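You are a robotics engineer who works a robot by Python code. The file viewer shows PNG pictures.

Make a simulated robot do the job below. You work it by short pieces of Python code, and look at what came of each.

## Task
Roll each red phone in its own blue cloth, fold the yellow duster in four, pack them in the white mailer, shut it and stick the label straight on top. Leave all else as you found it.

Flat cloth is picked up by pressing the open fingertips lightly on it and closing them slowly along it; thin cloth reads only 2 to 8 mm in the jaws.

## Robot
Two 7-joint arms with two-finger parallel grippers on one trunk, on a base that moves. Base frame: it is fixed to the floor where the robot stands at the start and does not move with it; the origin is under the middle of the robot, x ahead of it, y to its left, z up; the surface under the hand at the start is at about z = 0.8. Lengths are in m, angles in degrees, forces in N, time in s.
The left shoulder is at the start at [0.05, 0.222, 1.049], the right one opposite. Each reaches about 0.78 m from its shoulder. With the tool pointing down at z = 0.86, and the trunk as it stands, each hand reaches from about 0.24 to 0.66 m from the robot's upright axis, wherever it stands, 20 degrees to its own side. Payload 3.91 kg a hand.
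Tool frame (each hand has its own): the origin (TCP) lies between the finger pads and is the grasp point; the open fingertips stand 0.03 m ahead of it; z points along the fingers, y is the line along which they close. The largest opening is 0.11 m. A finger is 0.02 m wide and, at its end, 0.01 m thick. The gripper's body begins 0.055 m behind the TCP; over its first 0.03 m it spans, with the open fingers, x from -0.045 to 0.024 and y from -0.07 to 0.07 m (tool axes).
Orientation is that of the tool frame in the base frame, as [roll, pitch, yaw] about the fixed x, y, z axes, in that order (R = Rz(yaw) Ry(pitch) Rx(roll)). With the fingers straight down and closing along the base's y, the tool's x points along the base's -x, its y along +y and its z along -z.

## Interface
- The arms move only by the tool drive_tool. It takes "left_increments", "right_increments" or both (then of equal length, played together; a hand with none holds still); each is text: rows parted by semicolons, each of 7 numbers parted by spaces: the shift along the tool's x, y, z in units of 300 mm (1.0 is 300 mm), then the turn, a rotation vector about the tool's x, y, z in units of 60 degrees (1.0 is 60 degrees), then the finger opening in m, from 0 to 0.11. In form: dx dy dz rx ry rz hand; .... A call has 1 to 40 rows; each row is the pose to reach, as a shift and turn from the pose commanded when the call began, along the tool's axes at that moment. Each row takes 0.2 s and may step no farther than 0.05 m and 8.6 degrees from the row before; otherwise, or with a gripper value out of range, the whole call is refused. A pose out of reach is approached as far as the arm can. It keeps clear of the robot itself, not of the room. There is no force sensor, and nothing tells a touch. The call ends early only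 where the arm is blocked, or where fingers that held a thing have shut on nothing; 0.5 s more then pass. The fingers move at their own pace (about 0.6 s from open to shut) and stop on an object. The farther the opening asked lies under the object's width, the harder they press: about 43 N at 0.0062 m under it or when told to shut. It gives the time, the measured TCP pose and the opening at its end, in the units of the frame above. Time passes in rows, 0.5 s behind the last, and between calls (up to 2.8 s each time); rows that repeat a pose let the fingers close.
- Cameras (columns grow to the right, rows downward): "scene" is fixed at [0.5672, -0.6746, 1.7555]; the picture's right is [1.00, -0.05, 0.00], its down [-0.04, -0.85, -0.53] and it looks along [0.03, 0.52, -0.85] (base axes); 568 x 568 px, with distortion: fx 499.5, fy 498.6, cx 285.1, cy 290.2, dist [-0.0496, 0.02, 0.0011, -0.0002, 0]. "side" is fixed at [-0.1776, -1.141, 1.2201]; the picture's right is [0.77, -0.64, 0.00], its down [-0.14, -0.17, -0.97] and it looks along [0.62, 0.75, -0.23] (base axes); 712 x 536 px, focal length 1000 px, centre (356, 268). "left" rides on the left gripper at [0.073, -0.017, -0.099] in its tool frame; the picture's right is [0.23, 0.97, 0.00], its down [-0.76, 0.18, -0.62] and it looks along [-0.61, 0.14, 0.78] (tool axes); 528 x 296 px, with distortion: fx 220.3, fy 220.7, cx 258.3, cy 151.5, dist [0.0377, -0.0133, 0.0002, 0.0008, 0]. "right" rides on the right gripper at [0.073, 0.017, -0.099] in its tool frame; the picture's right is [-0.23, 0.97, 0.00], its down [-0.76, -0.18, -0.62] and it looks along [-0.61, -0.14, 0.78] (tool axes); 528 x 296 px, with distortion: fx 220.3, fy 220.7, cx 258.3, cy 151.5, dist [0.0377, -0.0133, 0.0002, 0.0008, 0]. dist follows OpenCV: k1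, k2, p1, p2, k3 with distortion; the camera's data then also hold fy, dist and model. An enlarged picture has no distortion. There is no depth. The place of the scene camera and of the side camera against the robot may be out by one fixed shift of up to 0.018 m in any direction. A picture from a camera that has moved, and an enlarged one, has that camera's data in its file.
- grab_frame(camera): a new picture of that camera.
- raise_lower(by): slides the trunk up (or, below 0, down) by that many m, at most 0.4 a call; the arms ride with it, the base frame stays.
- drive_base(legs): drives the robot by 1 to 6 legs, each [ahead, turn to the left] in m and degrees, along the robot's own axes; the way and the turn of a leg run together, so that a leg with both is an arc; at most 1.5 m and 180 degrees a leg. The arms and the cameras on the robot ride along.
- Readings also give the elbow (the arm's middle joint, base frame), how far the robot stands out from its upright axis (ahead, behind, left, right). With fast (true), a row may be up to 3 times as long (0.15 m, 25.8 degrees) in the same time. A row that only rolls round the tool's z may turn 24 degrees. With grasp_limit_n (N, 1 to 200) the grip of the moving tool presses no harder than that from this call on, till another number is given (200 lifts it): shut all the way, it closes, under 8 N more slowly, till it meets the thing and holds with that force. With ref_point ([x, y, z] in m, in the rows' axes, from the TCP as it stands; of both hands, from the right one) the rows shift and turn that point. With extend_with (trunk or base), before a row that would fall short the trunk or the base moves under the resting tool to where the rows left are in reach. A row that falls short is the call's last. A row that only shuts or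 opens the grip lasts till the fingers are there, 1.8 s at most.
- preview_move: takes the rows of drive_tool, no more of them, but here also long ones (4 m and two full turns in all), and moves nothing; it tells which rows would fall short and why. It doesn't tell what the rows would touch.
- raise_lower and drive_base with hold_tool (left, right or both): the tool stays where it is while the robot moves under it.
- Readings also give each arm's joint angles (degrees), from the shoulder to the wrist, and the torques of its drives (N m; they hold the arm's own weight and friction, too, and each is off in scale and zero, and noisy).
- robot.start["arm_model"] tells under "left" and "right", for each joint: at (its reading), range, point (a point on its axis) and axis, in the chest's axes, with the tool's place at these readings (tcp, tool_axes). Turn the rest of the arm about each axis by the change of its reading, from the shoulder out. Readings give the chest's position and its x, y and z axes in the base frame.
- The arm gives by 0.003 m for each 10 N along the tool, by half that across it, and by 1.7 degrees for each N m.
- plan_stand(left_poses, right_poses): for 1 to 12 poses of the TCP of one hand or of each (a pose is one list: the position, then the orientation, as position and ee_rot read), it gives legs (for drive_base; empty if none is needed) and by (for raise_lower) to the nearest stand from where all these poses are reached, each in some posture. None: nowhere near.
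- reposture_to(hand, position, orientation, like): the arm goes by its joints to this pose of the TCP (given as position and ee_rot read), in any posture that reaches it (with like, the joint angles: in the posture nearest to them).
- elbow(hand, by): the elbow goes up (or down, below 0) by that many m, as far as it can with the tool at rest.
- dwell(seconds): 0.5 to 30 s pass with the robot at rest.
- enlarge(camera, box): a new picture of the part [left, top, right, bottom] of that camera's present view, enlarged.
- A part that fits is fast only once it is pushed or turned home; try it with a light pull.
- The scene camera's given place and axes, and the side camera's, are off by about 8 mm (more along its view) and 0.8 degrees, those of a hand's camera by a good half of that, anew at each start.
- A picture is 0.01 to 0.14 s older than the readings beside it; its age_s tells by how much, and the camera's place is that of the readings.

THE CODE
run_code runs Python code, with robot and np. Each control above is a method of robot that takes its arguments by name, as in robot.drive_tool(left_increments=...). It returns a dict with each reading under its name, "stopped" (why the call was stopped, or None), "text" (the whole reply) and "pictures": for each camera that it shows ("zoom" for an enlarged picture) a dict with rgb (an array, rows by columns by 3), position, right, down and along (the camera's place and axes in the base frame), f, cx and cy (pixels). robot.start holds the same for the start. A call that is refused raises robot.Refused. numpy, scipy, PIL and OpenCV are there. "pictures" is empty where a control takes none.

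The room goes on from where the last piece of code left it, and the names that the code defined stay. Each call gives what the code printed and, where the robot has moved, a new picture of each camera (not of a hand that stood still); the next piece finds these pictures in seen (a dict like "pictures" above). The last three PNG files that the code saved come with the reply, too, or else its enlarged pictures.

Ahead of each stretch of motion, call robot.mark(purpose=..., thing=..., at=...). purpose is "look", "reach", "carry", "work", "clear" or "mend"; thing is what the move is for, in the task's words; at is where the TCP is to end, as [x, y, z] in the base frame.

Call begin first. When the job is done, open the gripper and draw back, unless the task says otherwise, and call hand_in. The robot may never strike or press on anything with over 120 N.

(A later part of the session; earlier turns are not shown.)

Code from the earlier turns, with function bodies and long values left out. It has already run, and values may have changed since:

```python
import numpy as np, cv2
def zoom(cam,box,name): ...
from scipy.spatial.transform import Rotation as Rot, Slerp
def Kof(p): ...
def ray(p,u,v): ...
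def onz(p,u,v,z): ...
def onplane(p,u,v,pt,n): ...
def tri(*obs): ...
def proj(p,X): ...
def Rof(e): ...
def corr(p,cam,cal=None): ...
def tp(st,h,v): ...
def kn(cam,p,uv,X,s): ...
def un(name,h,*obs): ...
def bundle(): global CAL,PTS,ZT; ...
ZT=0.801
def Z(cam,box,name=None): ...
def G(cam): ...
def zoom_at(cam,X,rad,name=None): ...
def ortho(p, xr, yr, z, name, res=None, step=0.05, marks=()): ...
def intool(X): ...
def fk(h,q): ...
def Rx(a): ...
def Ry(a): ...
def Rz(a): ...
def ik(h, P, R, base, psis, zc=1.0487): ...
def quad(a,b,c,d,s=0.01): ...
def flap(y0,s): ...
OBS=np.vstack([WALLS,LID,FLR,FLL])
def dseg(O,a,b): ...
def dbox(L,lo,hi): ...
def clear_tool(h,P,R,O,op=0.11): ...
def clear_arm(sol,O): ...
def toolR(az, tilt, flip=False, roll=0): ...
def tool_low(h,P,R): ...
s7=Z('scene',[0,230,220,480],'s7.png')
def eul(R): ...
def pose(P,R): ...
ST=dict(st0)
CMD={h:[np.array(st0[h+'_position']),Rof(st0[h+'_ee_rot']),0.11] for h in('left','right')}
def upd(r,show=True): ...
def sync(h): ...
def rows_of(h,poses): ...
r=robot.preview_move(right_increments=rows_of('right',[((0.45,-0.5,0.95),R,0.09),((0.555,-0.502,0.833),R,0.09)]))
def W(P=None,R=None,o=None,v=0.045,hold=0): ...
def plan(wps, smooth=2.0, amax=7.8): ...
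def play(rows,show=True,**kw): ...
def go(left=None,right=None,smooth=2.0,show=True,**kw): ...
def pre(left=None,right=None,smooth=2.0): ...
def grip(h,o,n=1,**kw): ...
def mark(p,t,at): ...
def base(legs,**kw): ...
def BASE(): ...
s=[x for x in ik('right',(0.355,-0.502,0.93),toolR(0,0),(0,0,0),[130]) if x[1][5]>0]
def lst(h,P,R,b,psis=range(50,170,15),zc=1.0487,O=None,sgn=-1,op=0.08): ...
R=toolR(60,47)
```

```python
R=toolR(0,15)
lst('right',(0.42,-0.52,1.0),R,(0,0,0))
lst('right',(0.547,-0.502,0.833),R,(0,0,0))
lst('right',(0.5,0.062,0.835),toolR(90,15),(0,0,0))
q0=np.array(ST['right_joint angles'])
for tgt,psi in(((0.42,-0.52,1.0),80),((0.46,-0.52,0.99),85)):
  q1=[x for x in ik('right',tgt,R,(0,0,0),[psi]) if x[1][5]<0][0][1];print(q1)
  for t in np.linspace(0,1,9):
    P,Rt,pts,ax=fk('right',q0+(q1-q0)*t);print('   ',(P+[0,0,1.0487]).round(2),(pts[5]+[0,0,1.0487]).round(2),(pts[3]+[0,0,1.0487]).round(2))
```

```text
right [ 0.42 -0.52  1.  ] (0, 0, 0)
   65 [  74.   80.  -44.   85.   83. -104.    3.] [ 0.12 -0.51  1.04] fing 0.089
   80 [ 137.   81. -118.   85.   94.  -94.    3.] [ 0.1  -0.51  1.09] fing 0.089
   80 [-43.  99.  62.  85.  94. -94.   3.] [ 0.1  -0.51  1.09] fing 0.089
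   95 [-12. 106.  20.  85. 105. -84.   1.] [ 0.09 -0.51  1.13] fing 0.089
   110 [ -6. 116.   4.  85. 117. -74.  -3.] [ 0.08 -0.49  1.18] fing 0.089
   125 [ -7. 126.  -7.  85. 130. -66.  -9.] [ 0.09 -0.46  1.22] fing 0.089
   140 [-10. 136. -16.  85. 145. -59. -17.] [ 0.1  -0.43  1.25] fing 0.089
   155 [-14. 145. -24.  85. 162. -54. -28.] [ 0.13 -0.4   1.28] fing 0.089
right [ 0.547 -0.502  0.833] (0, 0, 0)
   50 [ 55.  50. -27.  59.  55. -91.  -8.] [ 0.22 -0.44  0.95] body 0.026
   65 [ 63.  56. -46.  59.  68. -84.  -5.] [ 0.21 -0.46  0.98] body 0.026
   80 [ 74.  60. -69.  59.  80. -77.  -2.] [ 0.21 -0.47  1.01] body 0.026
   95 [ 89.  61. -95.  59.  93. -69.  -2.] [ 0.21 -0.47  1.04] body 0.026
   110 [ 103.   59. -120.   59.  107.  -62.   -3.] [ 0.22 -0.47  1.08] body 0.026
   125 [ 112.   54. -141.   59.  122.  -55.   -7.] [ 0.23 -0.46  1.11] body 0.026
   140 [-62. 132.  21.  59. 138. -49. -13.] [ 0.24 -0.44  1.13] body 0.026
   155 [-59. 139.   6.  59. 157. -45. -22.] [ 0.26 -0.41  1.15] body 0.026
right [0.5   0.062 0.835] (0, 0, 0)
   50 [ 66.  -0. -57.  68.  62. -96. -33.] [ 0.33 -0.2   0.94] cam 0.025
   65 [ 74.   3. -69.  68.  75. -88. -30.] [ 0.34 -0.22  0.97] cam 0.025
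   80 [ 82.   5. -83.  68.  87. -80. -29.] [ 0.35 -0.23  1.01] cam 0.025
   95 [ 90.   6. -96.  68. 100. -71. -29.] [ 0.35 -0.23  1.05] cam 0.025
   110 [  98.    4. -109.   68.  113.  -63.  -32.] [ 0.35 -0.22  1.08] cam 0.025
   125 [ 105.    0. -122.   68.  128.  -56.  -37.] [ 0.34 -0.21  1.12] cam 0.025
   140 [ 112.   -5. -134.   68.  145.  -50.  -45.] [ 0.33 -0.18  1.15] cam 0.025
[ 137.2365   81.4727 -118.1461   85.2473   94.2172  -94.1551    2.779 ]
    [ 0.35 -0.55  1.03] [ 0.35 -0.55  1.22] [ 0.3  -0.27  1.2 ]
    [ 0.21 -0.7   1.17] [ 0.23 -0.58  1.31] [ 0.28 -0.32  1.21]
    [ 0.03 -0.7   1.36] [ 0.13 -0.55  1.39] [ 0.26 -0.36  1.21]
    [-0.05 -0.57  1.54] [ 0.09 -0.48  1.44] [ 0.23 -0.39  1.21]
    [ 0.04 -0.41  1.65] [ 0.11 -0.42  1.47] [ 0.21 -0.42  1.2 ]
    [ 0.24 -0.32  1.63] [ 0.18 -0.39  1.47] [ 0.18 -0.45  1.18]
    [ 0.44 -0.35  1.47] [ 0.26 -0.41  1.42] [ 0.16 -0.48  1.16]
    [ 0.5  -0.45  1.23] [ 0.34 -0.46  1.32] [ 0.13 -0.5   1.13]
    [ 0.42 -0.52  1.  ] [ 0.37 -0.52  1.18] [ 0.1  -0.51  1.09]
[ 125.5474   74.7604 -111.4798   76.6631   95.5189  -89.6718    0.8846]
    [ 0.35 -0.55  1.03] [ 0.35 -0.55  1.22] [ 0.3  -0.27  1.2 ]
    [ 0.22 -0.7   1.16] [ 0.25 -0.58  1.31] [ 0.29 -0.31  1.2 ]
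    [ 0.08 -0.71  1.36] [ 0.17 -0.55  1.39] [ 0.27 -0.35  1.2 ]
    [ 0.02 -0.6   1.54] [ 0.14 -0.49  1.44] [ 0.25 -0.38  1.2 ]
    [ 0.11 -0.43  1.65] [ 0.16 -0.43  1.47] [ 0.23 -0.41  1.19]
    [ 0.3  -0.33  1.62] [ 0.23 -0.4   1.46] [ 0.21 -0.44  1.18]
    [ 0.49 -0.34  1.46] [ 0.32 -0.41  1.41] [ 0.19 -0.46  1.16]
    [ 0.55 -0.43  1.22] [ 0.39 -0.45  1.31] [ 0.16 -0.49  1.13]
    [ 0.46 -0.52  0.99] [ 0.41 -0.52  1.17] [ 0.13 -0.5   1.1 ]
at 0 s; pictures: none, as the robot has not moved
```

```python
R=toolR(0,20,True)
lst('right',(0.545,-0.502,0.834),R,(0,0,0),sgn=1)
lst('right',(0.5,0.06,0.835),toolR(90,20,True),(0,0,0),sgn=1)
for tgt,psi,tl in(((0.46,-0.52,0.99),65,30),((0.48,-0.52,0.95),60,20),((0.48,-0.52,0.97),45,35)):
  R=toolR(0,tl,True)
  q1=[x for x in ik('right',tgt,R,(0,0,0),[psi]) if x[1][5]>0][0][1];print(q1)
  for t in np.linspace(0,1,9):
    P,Rt,pts,ax=fk('right',q0+(q1-q0)*t);print('   ',(P+[0,0,1.0487]).round(2),(pts[5]+[0,0,1.0487]).round(2),(pts[3]+[0,0,1.0487]).round(2))
for tl in(50,55,60):
  R=toolR(60,tl,True);lst('right',np.array([0.763,-0.423,0.817])-R[:,2]*0.03,R,(0.2,0,0),op=0.03,sgn=1)
```

```text
right [ 0.545 -0.502  0.834] (0, 0, 0)
   50 [  49.   52.  -22.   65. -125.   87.   -7.] [ 0.21 -0.45  0.94] body 0.026
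   65 [  57.   59.  -41.   65. -112.   80.   -3.] [ 0.2  -0.47  0.97] body 0.026
   80 [  70.   64.  -66.   65. -100.   72.   -0.] [ 0.19 -0.48  1.01] body 0.026
   95 [ 88.  65. -95.  65. -88.  64.   0.] [ 0.19 -0.48  1.04] body 0.026
   110 [ 105.   62. -123.   65.  -75.   56.   -1.] [ 0.2  -0.48  1.08] body 0.026
   125 [ 117.   57. -145.   65.  -60.   48.   -5.] [ 0.21 -0.47  1.11] body 0.026
   125 [-63. 123.  35.  65. -60.  48.  -5.] [ 0.21 -0.47  1.11] body 0.026
   140 [-58. 130.  17.  65. -42.  42. -12.] [ 0.23 -0.45  1.14] body 0.026
   155 [-56. 138.   3.  65. -21.  37. -23.] [ 0.24 -0.42  1.16] body 0.026
right [0.5   0.06  0.835] (0, 0, 0)
   50 [  65.    3.  -56.   71. -115.   92.  -34.] [ 0.32 -0.22  0.93] fore 0.021
   65 [  73.    7.  -69.   71. -103.   84.  -31.] [ 0.34 -0.24  0.97] fore 0.039
   80 [ 81.   9. -83.  71. -91.  75. -30.] [ 0.34 -0.25  1.  ] fore 0.062
   95 [ 90.   9. -96.  71. -78.  66. -31.] [ 0.35 -0.25  1.04] side 0.065
   110 [  98.    7. -110.   71.  -65.   58.  -34.] [ 0.35 -0.24  1.08] side 0.065
   125 [ 106.    3. -123.   71.  -49.   51.  -40.] [ 0.34 -0.22  1.12] side 0.065
   140 [ 112.   -2. -135.   71.  -31.   45.  -49.] [ 0.33 -0.2   1.15] side 0.065
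[ 50.127   80.0331 -22.9191  88.8641 -99.3111  87.3401   2.7464]
    [ 0.35 -0.55  1.03] [ 0.35 -0.55  1.22] [ 0.3  -0.27  1.2 ]
    [ 0.19 -0.61  1.06] [ 0.29 -0.6   1.22] [ 0.31 -0.32  1.16]
    [ 0.07 -0.59  1.15] [ 0.24 -0.62  1.23] [ 0.31 -0.36  1.12]
    [ 0.04 -0.52  1.27] [ 0.21 -0.61  1.26] [ 0.29 -0.4   1.08]
    [ 0.12 -0.43  1.35] [ 0.21 -0.59  1.29] [ 0.26 -0.43  1.05]
    [ 0.25 -0.38  1.35] [ 0.24 -0.56  1.3 ] [ 0.23 -0.46  1.03]
    [ 0.39 -0.37  1.27] [ 0.29 -0.53  1.28] [ 0.19 -0.48  1.01]
    [ 0.47 -0.42  1.13] [ 0.34 -0.52  1.23] [ 0.15 -0.5   1.01]
    [ 0.46 -0.52  0.99] [ 0.37 -0.52  1.15] [ 0.11 -0.51  1.02]
[  58.9249   69.8723  -30.6831   78.8466 -107.2753   96.4678   -0.5387]
    [ 0.35 -0.55  1.03] [ 0.35 -0.55  1.22] [ 0.3  -0.27  1.2 ]
    [ 0.2  -0.61  1.07] [ 0.3  -0.59  1.23] [ 0.31 -0.31  1.16]
    [ 0.09 -0.58  1.17] [ 0.26 -0.6   1.26] [ 0.31 -0.35  1.13]
    [ 0.07 -0.51  1.29] [ 0.24 -0.59  1.28] [ 0.3  -0.38  1.09]
    [ 0.16 -0.42  1.36] [ 0.26 -0.57  1.3 ] [ 0.28 -0.41  1.06]
    [ 0.3  -0.36  1.35] [ 0.3  -0.54  1.3 ] [ 0.25 -0.44  1.04]
    [ 0.43 -0.36  1.25] [ 0.35 -0.52  1.28] [ 0.22 -0.46  1.02]
    [ 0.5  -0.42  1.09] [ 0.39 -0.51  1.21] [ 0.19 -0.48  1.01]
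    [ 0.48 -0.52  0.95] [ 0.42 -0.52  1.13] [ 0.15 -0.5   1.01]
[  35.0617   64.1413    3.8411   89.3536 -115.9455   93.2351   -2.2598]
    [ 0.35 -0.55  1.03] [ 0.35 -0.55  1.22] [ 0.3  -0.27  1.2 ]
    [ 0.21 -0.6   1.04] [ 0.31 -0.59  1.2 ] [ 0.32 -0.31  1.15]
    [ 0.1  -0.59  1.12] [ 0.28 -0.61  1.19] [ 0.32 -0.34  1.1 ]
    [ 0.09 -0.53  1.23] [ 0.25 -0.62  1.2 ] [ 0.31 -0.37  1.05]
    [ 0.16 -0.47  1.31] [ 0.25 -0.61  1.22] [ 0.28 -0.4   1.01]
    [ 0.29 -0.42  1.31] [ 0.27 -0.59  1.22] [ 0.25 -0.43  0.98]
    [ 0.41 -0.41  1.23] [ 0.3  -0.56  1.21] [ 0.22 -0.45  0.96]
    [ 0.48 -0.45  1.09] [ 0.34 -0.54  1.18] [ 0.18 -0.47  0.95]
    [ 0.48 -0.52  0.97] [ 0.37 -0.52  1.13] [ 0.14 -0.49  0.95]
right [ 0.752 -0.443  0.836] (0.2, 0, 0)
   50 [ 53.  50. -25.  43. -81.  87. -81.] [ 0.42 -0.45  0.95] up -0.003
   65 [ 58.  55. -43.  43. -67.  82. -83.] [ 0.41 -0.46  0.97] up 0.019
   80 [ 66.  58. -63.  43. -53.  77. -85.] [ 0.41 -0.47  0.99] body 0.029
   95 [ 76.  60. -86.  43. -38.  73. -90.] [ 0.41 -0.47  1.01] body 0.029
   110 [  87.   59. -109.   43.  -22.   70.  -95.] [ 0.42 -0.47  1.03] fore 0.027
   125 [  96.   56. -131.   43.   -6.   69. -101.] [ 0.43 -0.46  1.05] fore 0.023
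right [ 0.751 -0.444  0.834] (0.2, 0, 0)
   50 [ 52.  50. -24.  40. -76.  87. -85.] [ 0.42 -0.45  0.94] up -0.005
   65 [ 57.  54. -42.  40. -62.  82. -87.] [ 0.41 -0.46  0.96] up 0.015
   80 [ 64.  58. -62.  40. -48.  78. -90.] [ 0.41 -0.46  0.98] up 0.034
   95 [ 73.  59. -84.  40. -33.  74. -94.] [ 0.41 -0.47  1.  ] body 0.036
   110 [  83.   59. -107.   40.  -17.   72.  -99.] [ 0.42 -0.47  1.02] body 0.036
   125 [  92.   56. -128.   40.   -1.   71. -104.] [ 0.43 -0.46  1.04] fore 0.035
right [ 0.75  -0.446  0.832] (0.2, 0, 0)
   50 [ 52.  50. -24.  37. -72.  87. -89.] [ 0.42 -0.44  0.94] up -0.008
   65 [ 56.  54. -41.  37. -57.  83. -91.] [ 0.41 -0.45  0.96] up 0.01
   80 [ 62.  56. -61.  37. -42.  79. -94.] [ 0.41 -0.46  0.97] up 0.027
   95 [ 70.  58. -82.  37. -27.  77. -98.] [ 0.42 -0.46  0.99] up 0.043
   110 [  79.   58. -104.   37.  -12.   75. -102.] [ 0.42 -0.46  1.01] body 0.045
   125 [  87.   56. -124.   37.    3.   75. -107.] [ 0.43 -0.46  1.03] body 0.045
   140 [  93.   53. -143.   37.   19.   76. -112.] [ 0.44 -0.45  1.04] fore 0.04
at 0 s; pictures: none, as the robot has not moved
```

```python
R=toolR(0,25,True);tgt=[0.44,-0.53,0.99]
q1=[x for x in ik('right',tgt,R,(0,0,0),[62]) if x[1][5]>0][0][1];print(q1)
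mark('reach','red phone',(0.545,-0.502,0.834))
try:
    r=upd(robot.reposture_to(hand='right',position=tgt,orientation=[float(v) for v in eul(R)],like=[float(v) for v in q1]));sync('right');print(r['text'])
except robot.Refused as e: print('refused',e)
```

```text
[  47.8373   79.3235  -17.7902   87.3704 -100.1051   94.8713    0.659 ]
t 8.1 stopped None
  left [0.4624, 0.173, 1.027] [180.0, -0.1, 180.0] op 0.11 elb [0.271, 0.384, 1.168] q [118.9, 36.5, -99.9, 88.3, -67.0, 98.3, -128.5]
  right [0.4398, -0.5298, 0.9896] [-180.0, -25.0, -0.1] op 0.11 elb [0.106, -0.514, 1.025] q [48.2, 80.1, -19.1, 87.6, -99.4, 94.0, 1.0]
clock: 8.1
left_position: [0.4624, 0.173, 1.027]
left_ee_rot: [180.0, -0.1, 180.0]
left_opening: 0.11
left_joint angles: [118.9, 36.5, -99.9, 88.3, -67.0, 98.3, -128.5]
left_joint torques: [12.09, -1.0, 5.91, -2.55, 0.14, 0.09, 0.06]
left_elbow: [0.271, 0.384, 1.168]
right_position: [0.4398, -0.5298, 0.9896]
right_ee_rot: [-180.0, -25.0, -0.1]
right_opening: 0.11
right_joint angles: [48.2, 80.1, -19.1, 87.6, -99.4, 94.0, 1.0]
right_joint torques: [7.73, 7.48, 5.18, -0.48, -0.36, -0.15, 0.24]
right_elbow: [0.106, -0.514, 1.025]
trunk travel left (down, up): [-0.291, 0.192]
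robot x, y, heading: [0.0017, -0.0013, 0.3]
stands out: [0.51, 0.29, 0.45, 0.6]
chest position: [-0.0, -0.0, 1.0495]
chest axes: [[1.0, 0.0, -0.0001], [0.0, 1.0, 0.0], [0.0001, 0.0, 1.0]]
at 8 s; pictures: scene, right, side
```

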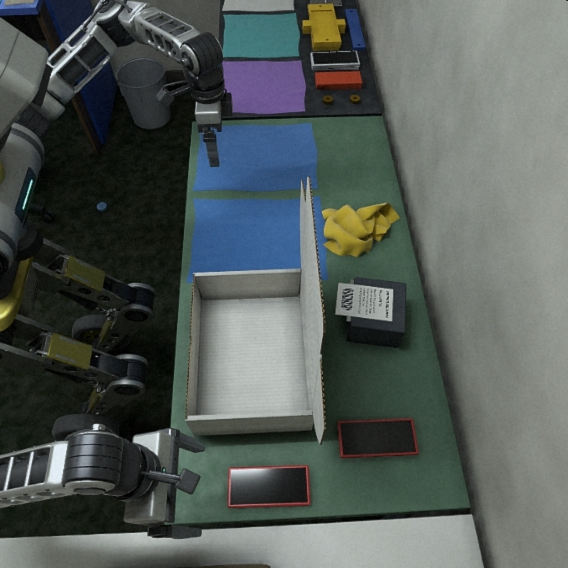

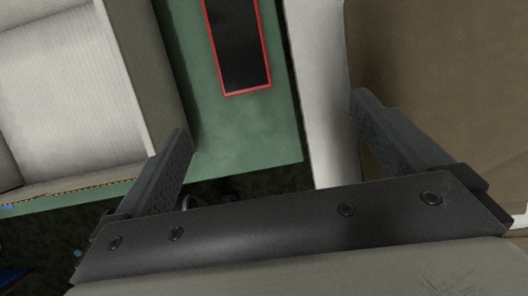

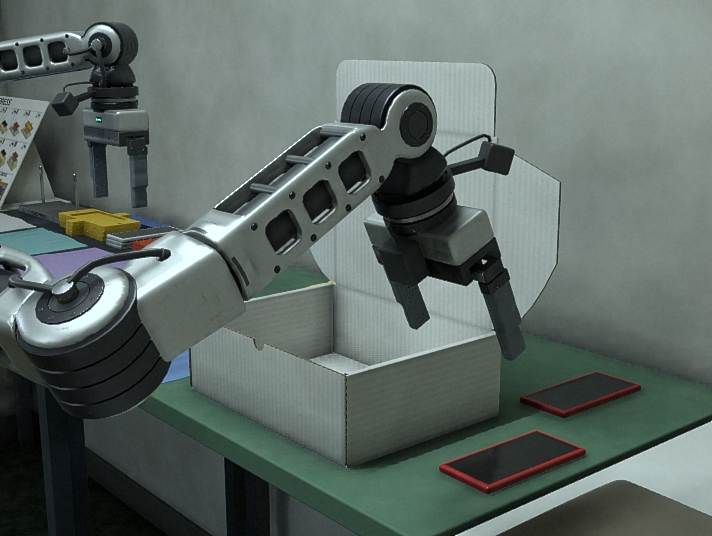

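```python
pr=G('right')
print([onz(pr,*uv,ZT+0.007) for uv in[(224,97),(271,87)]],[onz(pr,*uv,ZT) for uv in[(303,161)]],onz(pr,350,30,ZT),onz(pr,352,100,ZT))
def at_tip(tip,R): return np.array(tip,float)-R[:,2]*0.03
Rp=toolR(-0.7,15,True)
tipz=ZT+0.0012+0.01*np.sin(np.radians(15))
Pg=at_tip((0.555,-0.5023,tipz),Rp)
w=[W(Pg+[-0.01,0,0.06],Rp,0.09),W(Pg+[0,0,0.015],v=0.03),W(Pg,v=0.012)]
rows=pre(right=w)
mark('reach','red phone',Pg)
play(rows)
k1=zoom_at('side',(0.555,-0.502,0.82),0.07,'k1.png')
```

```text
[array([ 0.483 , -0.4678,  0.808 ]), array([ 0.4821, -0.533 ,  0.808 ])] [array([ 0.3718, -0.5577,  0.801 ])] [ 0.5265 -0.6402  0.801 ] [ 0.4429 -0.6337  0.801 ]
rows 8 every row is in reach
right n 8 at [0.5474, -0.5028, 0.8341] err mm [ 0.2 -0.6  0.3] deg 0.3 op 0.0892 elb [0.219, -0.452, 0.963] q [58.1, 52.8, -34.9, 58.8, -119.6, 88.0, -6.2] zc 1.0496
at 10 s; pictures: scene, right, side, k1.png
```

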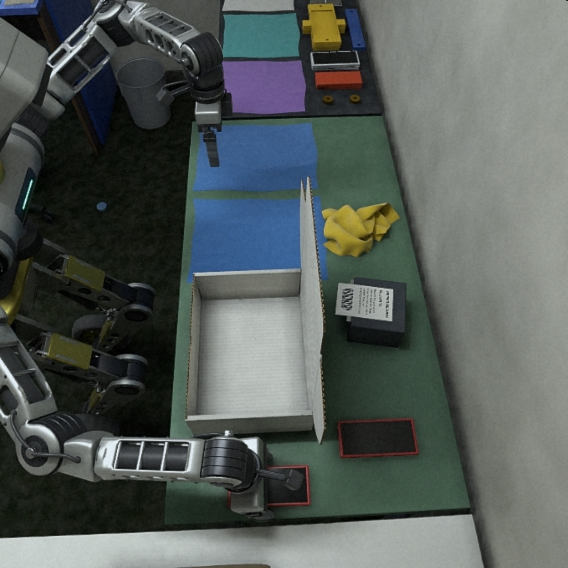

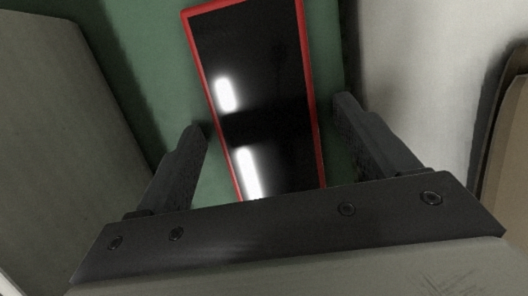

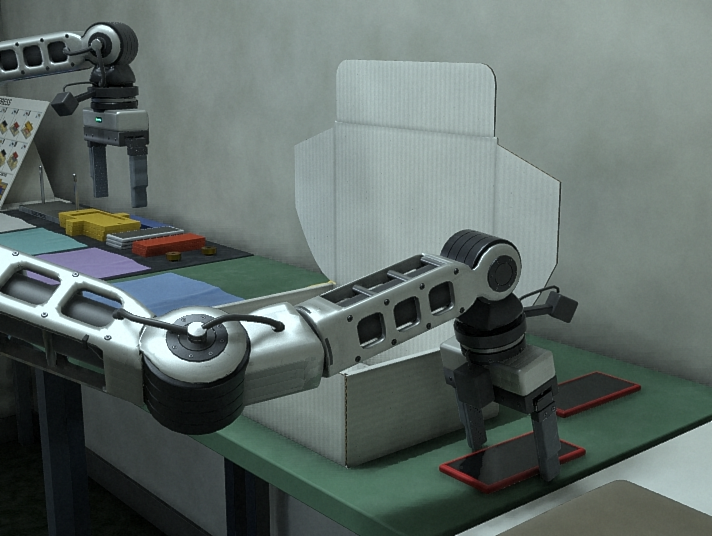

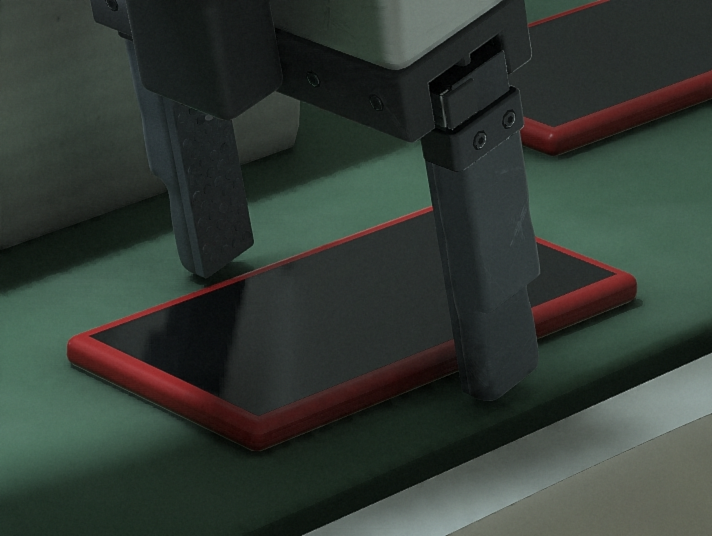

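```python
print(proj(k1,[tp(ST,'right',[sx*.01,sy*ST['right_opening']/2,.03]) for sy in(1,-1) for sx in(1,-1)]))
Pg=Pg+[0,0,-0.0015]
play({'right':[(Pg,Rp,0.08),(Pg,Rp,0.075)]})
grip('right',0.0,grasp_limit_n=25)
k1=zoom_at('side',(0.555,-0.502,0.82),0.07,'k1.png')
```

```text
[[515.4231 360.5087]
 [464.1995 399.8704]
 [261.7963 251.8967]
 [211.318  287.6281]]
right n 2 at [0.5475, -0.5028, 0.8331] err mm [ 0.3 -0.6  0.8] deg 0.3 op 0.0752 elb [0.219, -0.452, 0.963] q [58.0, 52.8, -34.9, 58.7, -119.6, 87.8, -6.2] zc 1.0496
right n 1 at [0.5475, -0.5024, 0.8333] err mm [ 0.3 -0.2  1. ] deg 0.3 op 0.0696 elb [0.219, -0.452, 0.963] q [57.9, 52.8, -35.1, 59.1, -119.9, 87.9, -6.0] zc 1.0496
at 11 s; pictures: scene, right, side, k1.png
```

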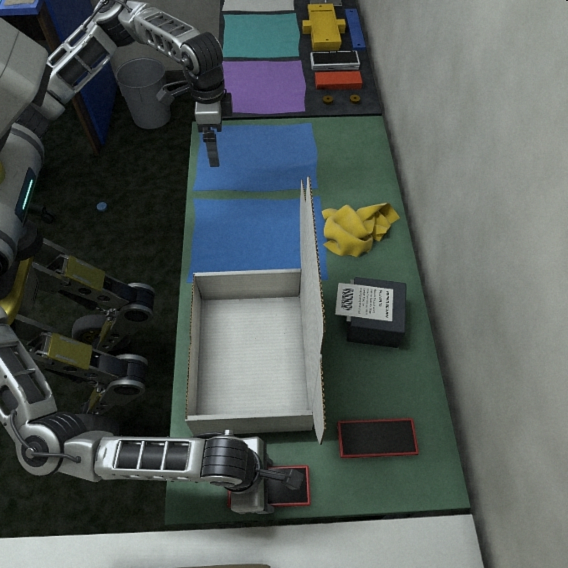

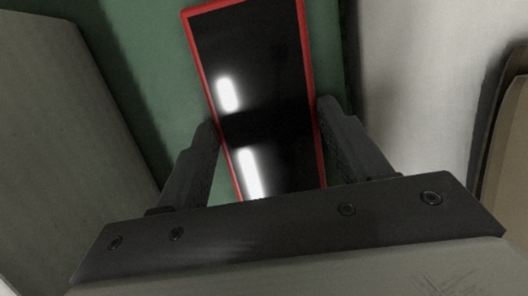

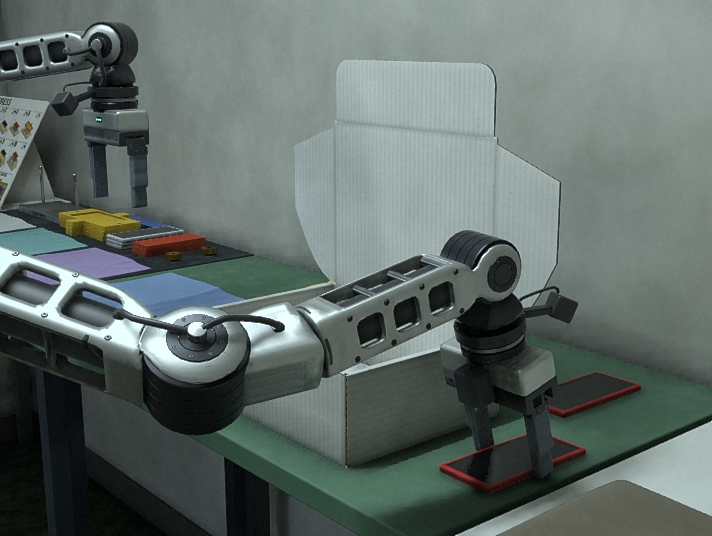

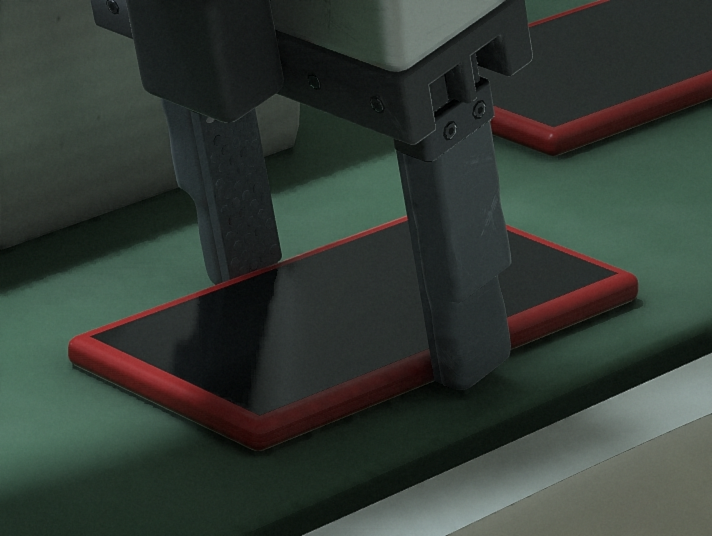

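```python
def armstate(h):
    b=BASE();C=np.array(ST['chest position']);A=np.array(ST['chest axes']).T
    P,R,pts,ax=fk(h,ST[h+'_joint angles']);f=lambda v:C+A@v
    return (0,np.array(ST[h+'_joint angles']),f(pts[3]),f(pts[5]),A@ax[5],f(pts[1]))
def clr(h,O=None):
    O=OBS if O is None else O
    c={**clear_tool(h,np.array(ST[h+'_position']),Rof(ST[h+'_ee_rot']),O,ST[h+'_opening']),**clear_arm(armstate(h),O)}
    print(h,'clear',{k:round(float(v),3) for k,v in c.items()})
zB=Z('scene',[180,110,335,290]);ortho(zB,(0.35,0.75),(-0.1,0.52),ZT+0.001,'o2.png',res=0.0008)
R90=toolR(90,15,True);RL=toolR(-90,15,True)
dz=0.8333-at_tip((0,0,tipz),Rp)[2]
PB=at_tip((0.502,0.070,tipz+dz+0.0015),R90)
rows=pre(right=[W(Pg+[-0.01,0,0.03],v=0.02),W((0.50,-0.49,0.975)),W((0.48,-0.22,0.98),toolR(50,15,True)),W(PB+[-0.005,0,0.14],R90),W(PB+[0,0,0.06])],
         left=[W(),W((0.43,0.22,1.03),toolR(-160,3,True),0.08),W((0.34,0.31,1.0),toolR(-110,12,True),0.05),W((0.33,0.31,1.0),RL,0.04),W()])
mark('carry','red phone',PB)
play(rows);clr('right')
```

```text
rows 21 every row is in reach
left n 21 at [0.3303, 0.3094, 1.0002] err mm [ 0.3 -0.6  0.2] deg 0.3 op 0.0402 elb [0.106, 0.513, 1.09] q [129.4, 80.6, -105.3, 117.3, -61.4, 98.4, -49.0] zc 1.0508
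right n 21 at [0.5011, 0.0618, 0.8951] err mm [-0.9 -0.4  0.3] deg 0.2 op 0.0696 elb [0.346, -0.221, 1.014] q [81.6, 3.5, -70.4, 67.3, -98.2, 91.1, -28.6] zc 1.0508
right clear {'body': 0.07, 'side': 0.096, 'cam': 0.148, 'fl': 0.101, 'fing': 0.111, 'up': 0.07, 'fore': 0.085, 'drum': 0.079}
at 16 s; pictures: scene, right, left, side, o2.png
```

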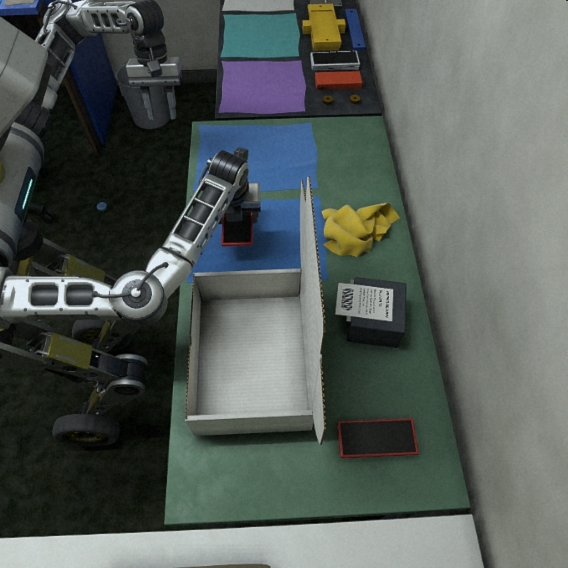

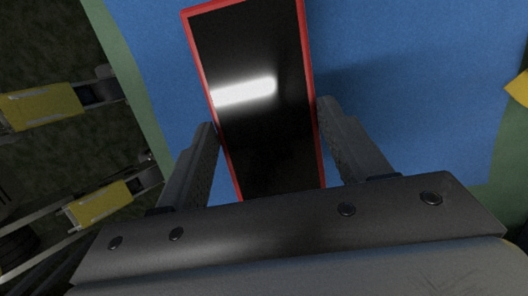

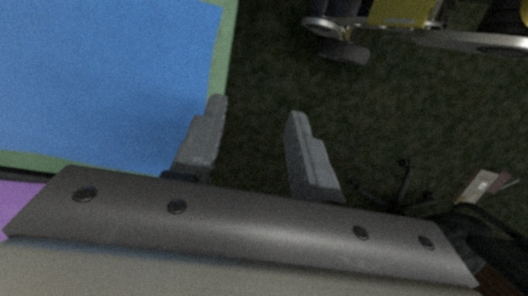

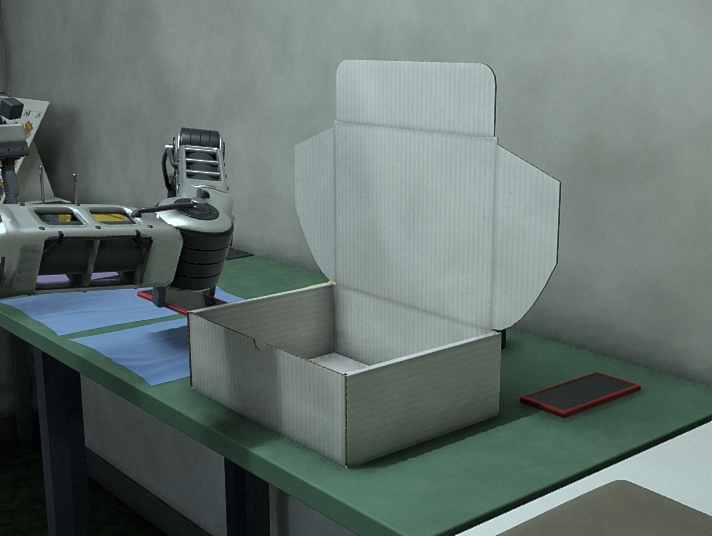

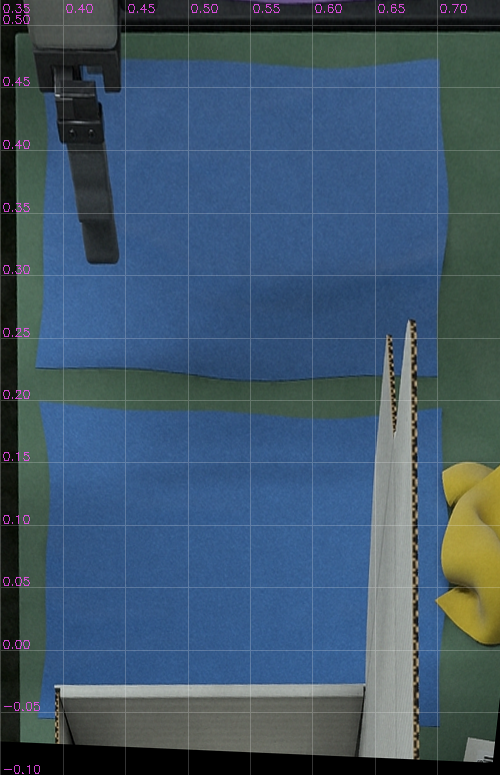

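```python
PB=PB+[0.001,-0.002,0]
go(right=[W(PB+[0,0,0.012],v=0.03),W(PB,v=0.008)]);clr('right')
grip('right',0.086)
Rd=toolR(60,57,True)
Pw=at_tip((0.43,-0.49,0.885),Rd)
rows=pre(right=[W(PB+[0,0,0.04],v=0.03),W(PB+[-0.02,-0.02,0.14]),W((0.46,-0.22,0.99),toolR(60,25,True),0.05),W((0.43,-0.47,0.98),toolR(60,45,True),0.03),W(Pw,Rd,0.03)])
mark('reach','red phone',Pw)
play(rows);clr('right')
```

```text
right n 6 at [0.5022, 0.0603, 0.8351] err mm [-0.8  0.1  0.3] deg 0.3 op 0.0696 elb [0.3409, -0.225, 0.985] q [76.1, 4.2, -73.7, 67.0, -101.3, 85.4, -30.2] zc 1.0508
right clear {'body': 0.084, 'side': 0.076, 'cam': 0.149, 'fl': 0.096, 'fing': 0.131, 'up': 0.049, 'fore': 0.052, 'drum': 0.078}
right n 1 at [0.5022, 0.0605, 0.8351] err mm [-0.8  0.3  0.3] deg 0.1 op 0.0864 elb [0.341, -0.226, 0.984] q [76.0, 4.3, -73.6, 67.2, -101.3, 85.2, -30.3] zc 1.0508
rows 20 every row is in reach
right n 20 at [0.4175, -0.5122, 0.9022] err mm [ 0.1 -0.4  0.9] deg 0.3 op 0.03 elb [0.082, -0.518, 1.033] q [41.0, 86.4, -45.7, 64.2, -33.3, 81.4, -91.1] zc 1.0491
right clear {'body': 0.134, 'side': 0.171, 'cam': 0.181, 'fl': 0.18, 'fing': 0.066, 'up': 0.308, 'fore': 0.232, 'drum': 0.232}
at 22 s; pictures: scene, right, side
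```

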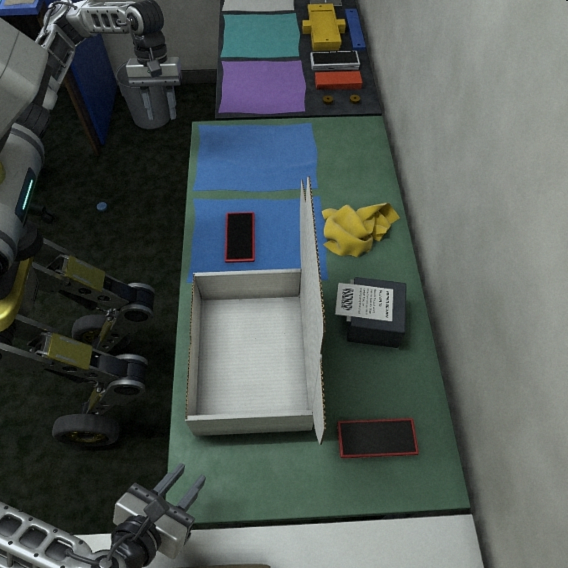

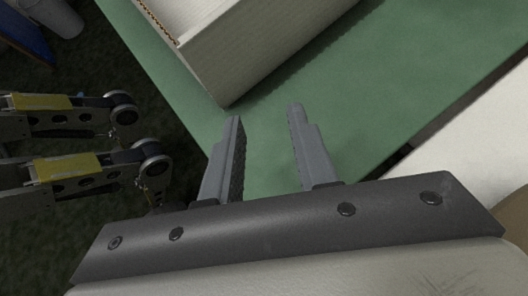

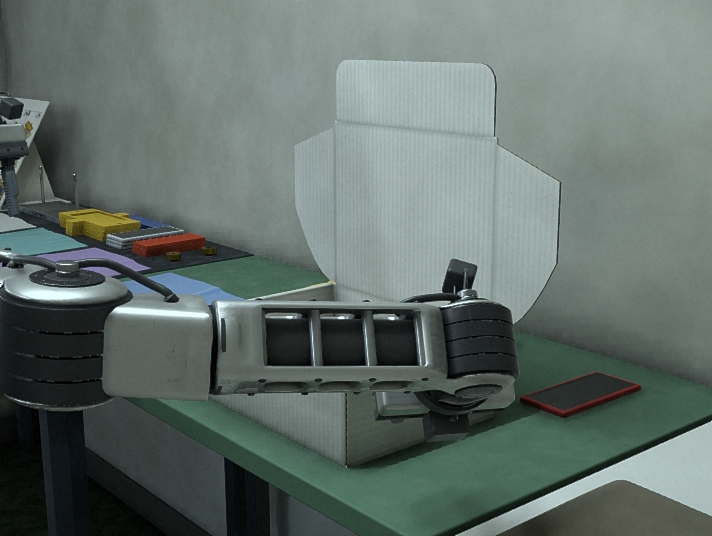

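```python
mark('reach','red phone',CMD['right'][0]+[0.2,0,0])
base([[0.2,0]]);clr('right')
def psi_of(h):
    s=armstate(h);S,E,Wr=s[5],s[2],s[3];u=(Wr-S)/np.linalg.norm(Wr-S);dn=np.array([0,0,-1.]);dn-=u*(dn@u);dn/=np.linalg.norm(dn)
    out=np.cross(u,dn)*(1 if h=='left' else -1);return np.degrees(np.arctan2((E-S)@out,(E-S)@dn))
print('psi',psi_of('right'))
def check(rows,O=None,dpsi=(-15,0,15),every=1):
    O=OBS if O is None else O
    for h,v in rows.items():
        p0=psi_of(h)
        for i,(P,R,o) in list(enumerate(v))[::every]:
            ct=clear_tool(h,P,R,O,max(o,0.0));k=min(ct,key=ct.get);txt=''
            for d in dpsi:
                s=[x for x in ik(h,P,R,BASE(),[p0+d],ST['chest position'][2]) if x[1][5]>0]
                if s: c=clear_arm(s[0],O);kk=min(c,key=c.get);txt+=' | %s %.3f'%(kk,c[kk]);q=s[0][1]
                else: txt+=' | --';q=np.zeros(0)
            print(h[0],i,P.round(3),k,'%.3f'%ct[k],'low %.3f'%tool_low(h,P,R),txt,q.round(0))
tz=0.8098+0.01*np.sin(np.radians(57))
Pd=at_tip((0.766,-0.420,tz),Rd)
rows=pre(right=[W(Pd+[-0.04,-0.045,0.025],Rd,0.026),W(Pd+[0,0,0.012],v=0.02)])
check(rows)
```

```text
t 24.1 stopped None
  left [0.5282, 0.3094, 1.0] [179.9, -14.9, -90.2] op 0.0402 elb [0.304, 0.513, 1.088] q [129.5, 80.5, -105.1, 117.1, -61.2, 98.7, -49.0]
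  right [0.6154, -0.5123, 0.902] [179.6, -56.8, 60.5] op 0.03 elb [0.28, -0.518, 1.033] q [41.0, 86.4, -45.7, 64.2, -33.2, 81.4, -91.1]
[0.1998, -0.0018, 0.0] [0.46, 0.29, 0.58, 0.71]
right clear {'body': 0.082, 'side': 0.132, 'cam': 0.063, 'fl': 0.11, 'fing': 0.059, 'up': 0.139, 'fore': 0.156, 'drum': 0.145}
psi 92.57073769446855
rows 8 every row is in reach
r 0 [ 0.625 -0.51   0.898] fing 0.056 low 0.089  | up 0.115 | up 0.133 | drum 0.138 [-49.  97.  32.  64. -19.  77. -98.]
r 1 [ 0.651 -0.503  0.887] cam 0.048 low 0.078  | up 0.098 | up 0.116 | drum 0.121 [ 105.   79. -123.   59.  -19.   76.  -99.]
r 2 [ 0.687 -0.493  0.871] cam 0.049 low 0.062  | up 0.073 | up 0.091 | drum 0.101 [  90.   72. -109.   50.  -19.   77.  -99.]
r 3 [ 0.714 -0.482  0.86 ] body 0.040 low 0.051  | up 0.055 | up 0.072 | fore 0.083 [  85.   66. -105.   44.  -18.   77.  -99.]
r 4 [ 0.73  -0.468  0.854] body 0.036 low 0.045  | up 0.046 | up 0.063 | fore 0.066 [  84.   63. -104.   42.  -18.   76.  -99.]
r 5 [ 0.742 -0.455  0.85 ] body 0.033 low 0.041  | up 0.040 | fore 0.054 | fore 0.052 [  83.   61. -104.   42.  -18.   74.  -98.]
r 6 [ 0.75  -0.445  0.848] body 0.031 low 0.039  | up 0.036 | fore 0.045 | fore 0.042 [  83.   60. -104.   41.  -18.   73.  -98.]
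r 7 [ 0.753 -0.442  0.847] body 0.031 low 0.038  | up 0.035 | fore 0.041 | fore 0.039 [  83.   59. -104.   41.  -17.   73.  -98.]
at 24 s; pictures: scene, right, left, side
```

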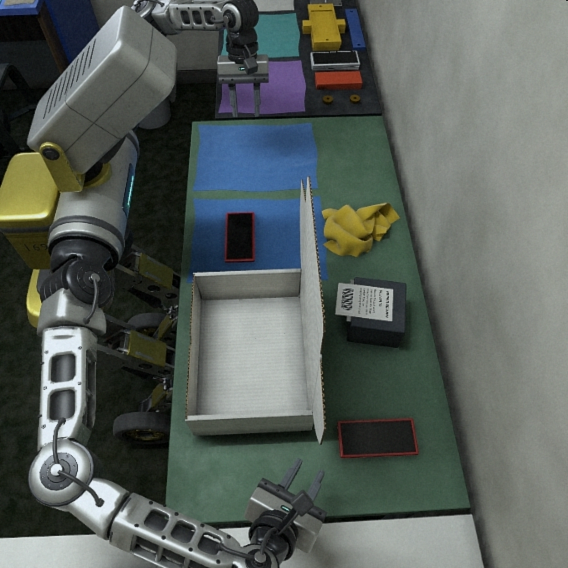

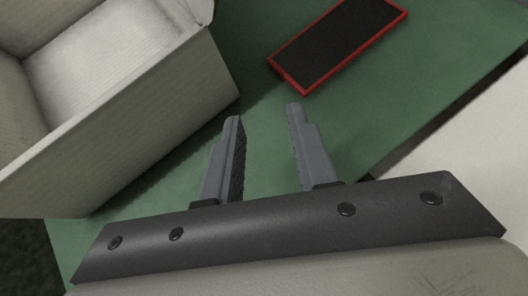

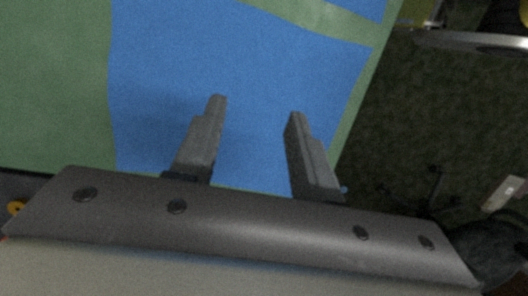

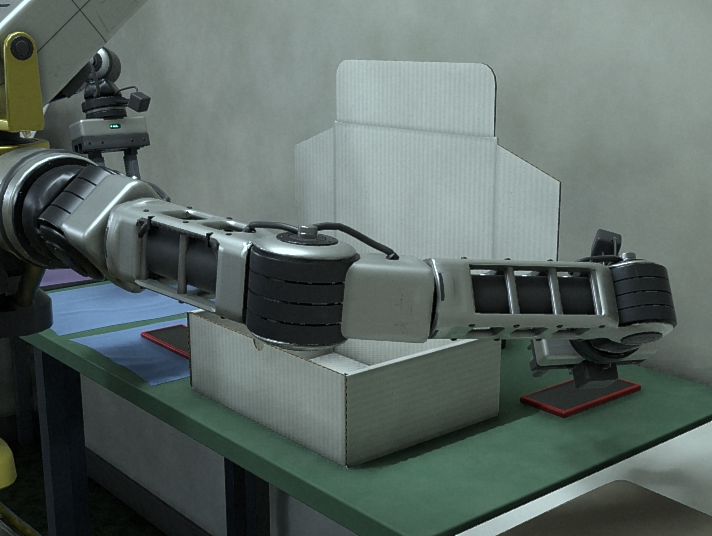

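```python
Pd=Pd+[0,0,-0.002]
mark('reach','red phone',Pd)
go(right=[W(Pd+[-0.04,-0.045,0.027],Rd,0.026),W(Pd+[0,0,0.010],v=0.02),W(Pd,v=0.005)]);clr('right')
print(ST['right_joint torques'])
k1=zoom_at('side',(0.76,-0.42,0.82),0.08,'k1.png')
```

```text
right n 10 at [0.7545, -0.4417, 0.833] err mm [1.1 0.1 0.5] deg 0.2 op 0.027 elb [0.416, -0.455, 0.965] q [59.2, 54.1, -47.6, 37.7, -56.3, 81.0, -89.1] zc 1.0491
right clear {'body': 0.039, 'side': 0.107, 'cam': 0.083, 'fl': 0.072, 'fing': 0.089, 'up': 0.017, 'fore': 0.037, 'drum': 0.063}
[11.72, 4.8, 3.78, 0.4, 0.56, 0.12, 0.18]
at 26 s; pictures: scene, right, side, k1.png
```

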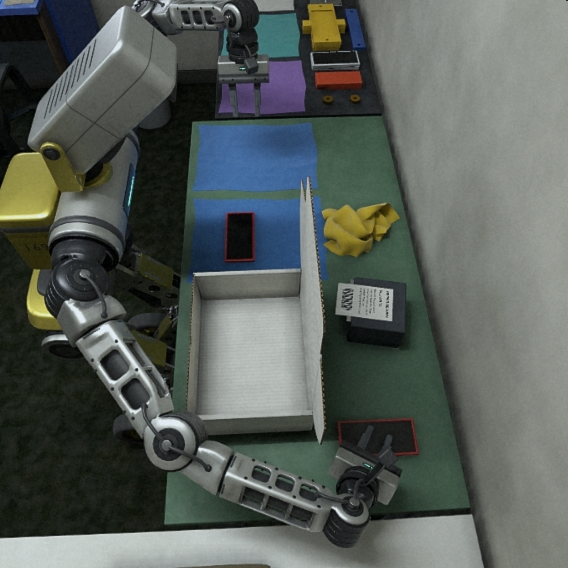

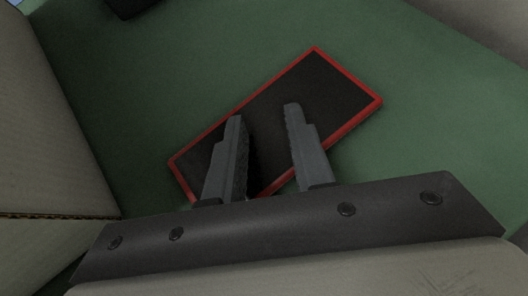

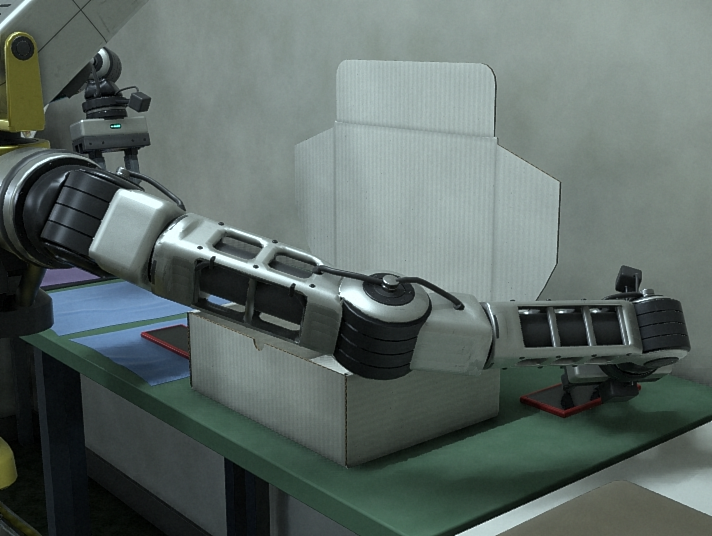

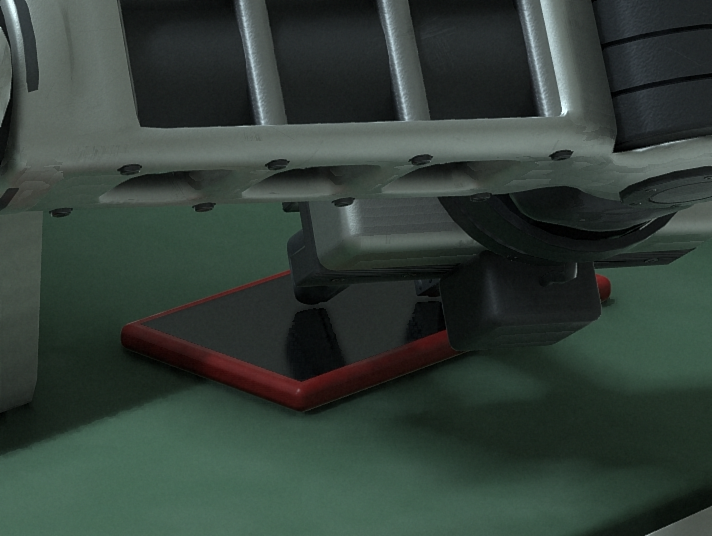

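```python
Pd=Pd+[0,0,-0.0022]
mark('work','red phone',Pd+[-0.19,-0.075,0])
go(right=[W(Pd,v=0.003),W(Pd+[-0.015,-0.022,0],v=0.012),W(Pd+[-0.04,-0.043,0],v=0.015)],smooth=1.5)
print(ST['right_joint torques'])
pr=G('right');print(ortho(G('scene'),(0.5,0.9),(-0.6,-0.3),ZT+0.007,'o3.png').shape)
```

```text
right n 7 at [0.7139, -0.4848, 0.8318] err mm [ 0.5 -0.   1.5] deg 0.4 op 0.0268 elb [0.39, -0.472, 0.968] q [55.2, 59.8, -45.6, 37.5, -53.2, 85.3, -93.2] zc 1.049
[9.01, 6.37, 3.14, 0.14, 0.13, 0.23, 0.13]
(600, 800, 3)
at 28 s; pictures: scene, right, side, o3.png
```

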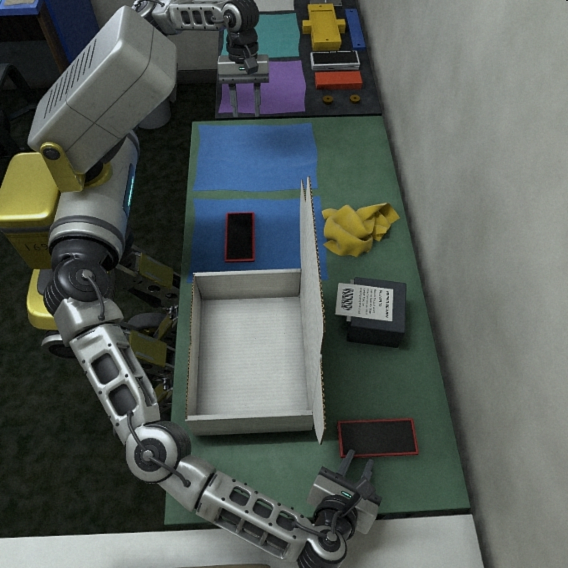

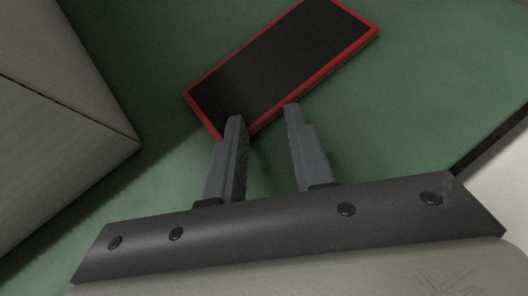

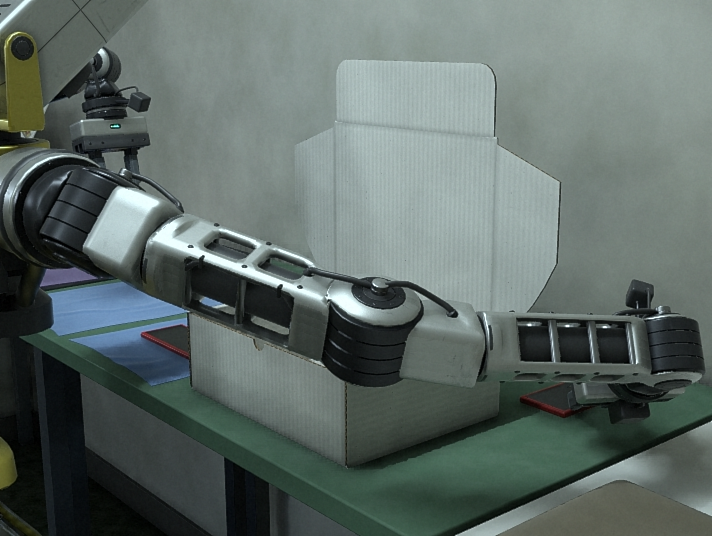

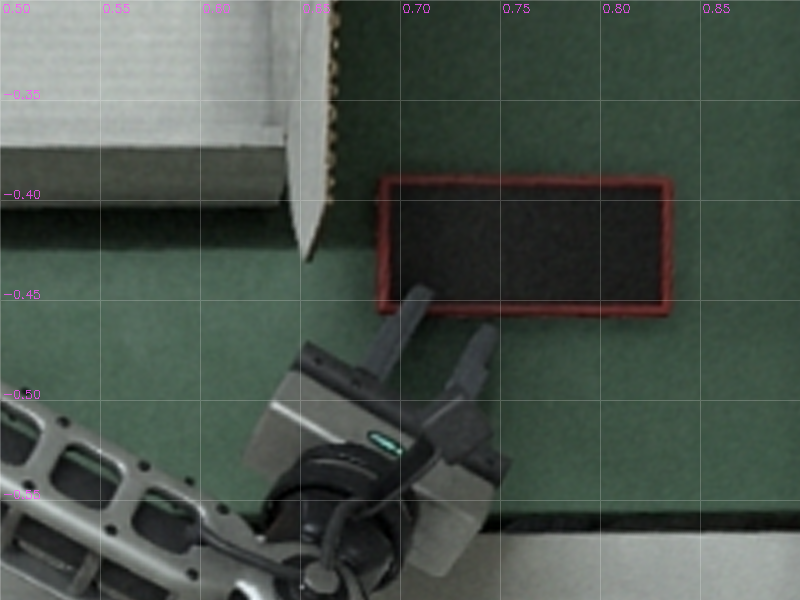

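```python
out=[]
for b in (BASE(),(0.23,0,0)):
 for tipx in (0.745,0.755):
  best=[]
  for az in (50,60,70,80):
    for tilt in (45,50,55,60):
        for roll in (180,-150,-120,-90,150):
            R=toolR(az,tilt,False,roll)
            c=np.array([R@np.array([x,y,0.03]) for x in(-.01,.01) for y in(-.01,.01)]);lowc=c[c[:,2].argmin()]
            P=np.array([tipx,-0.372,0.8015])-np.array([(R[:,2]*0.03)[0],lowc[1],lowc[2]])
            if tool_low('right',P,R)<0.012: continue
            ct=clear_tool('right',P,R,OBS,0.0)
            for s in ik('right',P,R,b,[80]):
                if s[1][5]>0:
                    cc={**ct,**clear_arm(s,OBS)};k=min(cc,key=cc.get);best.append((round(float(cc[k]),3),k,az,tilt,roll,s[1].round(0)))
  best.sort(key=lambda x:-x[0]);print(b,tipx)
  for x in best[:4]: print('   ',x)
```

```text
(0.2012, -0.0, 0.1) 0.745
    (0.015, 'body', 70, 55, 180, array([ 61.,  58., -60.,  50., -49.,  79., -90.]))
    (0.013, 'body', 70, 55, 150, array([  61.,   59.,  -60.,   52.,  -49.,   78., -119.]))
    (0.011, 'body', 70, 55, -150, array([ 60.,  59., -60.,  52., -49.,  78., -59.]))
    (0.008, 'fore', 70, 50, 180, array([ 63.,  59., -62.,  53., -54.,  78., -86.]))
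(0.2012, -0.0, 0.1) 0.755
    (0.017, 'fore', 70, 55, 180, array([ 63.,  56., -63.,  46., -48.,  80., -92.]))
    (0.014, 'fore', 70, 55, 150, array([  63.,   56.,  -63.,   47.,  -48.,   79., -120.]))
    (0.013, 'fore', 70, 55, -150, array([ 63.,  56., -63.,  48., -48.,  79., -60.]))
    (0.009, 'body', 60, 55, 180, array([ 54.,  62., -55.,  60., -51.,  67., -81.]))
(0.23, 0, 0) 0.745
    (0.016, 'fore', 80, 55, 180, array([ 62.,  57., -61.,  47., -49.,  89., -97.]))
    (0.015, 'body', 70, 55, 180, array([ 52.,  64., -53.,  61., -50.,  77., -87.]))
    (0.013, 'body', 70, 55, 150, array([  52.,   64.,  -53.,   62.,  -50.,   76., -117.]))
    (0.013, 'fore', 80, 55, -150, array([ 62.,  58., -61.,  49., -49.,  88., -66.]))
(0.23, 0, 0) 0.755
    (0.02, 'body', 70, 55, 180, array([ 55.,  62., -56.,  57., -49.,  77., -88.]))
    (0.019, 'fore', 70, 55, 150, array([  55.,   62.,  -56.,   59.,  -49.,   77., -117.]))
    (0.017, 'fore', 70, 55, -150, array([ 55.,  62., -56.,  59., -49.,  76., -57.]))
    (0.009, 'body', 60, 55, 180, array([ 44.,  67., -46.,  69., -52.,  66., -78.]))
at 28 s; pictures: none, as the robot has not moved
```

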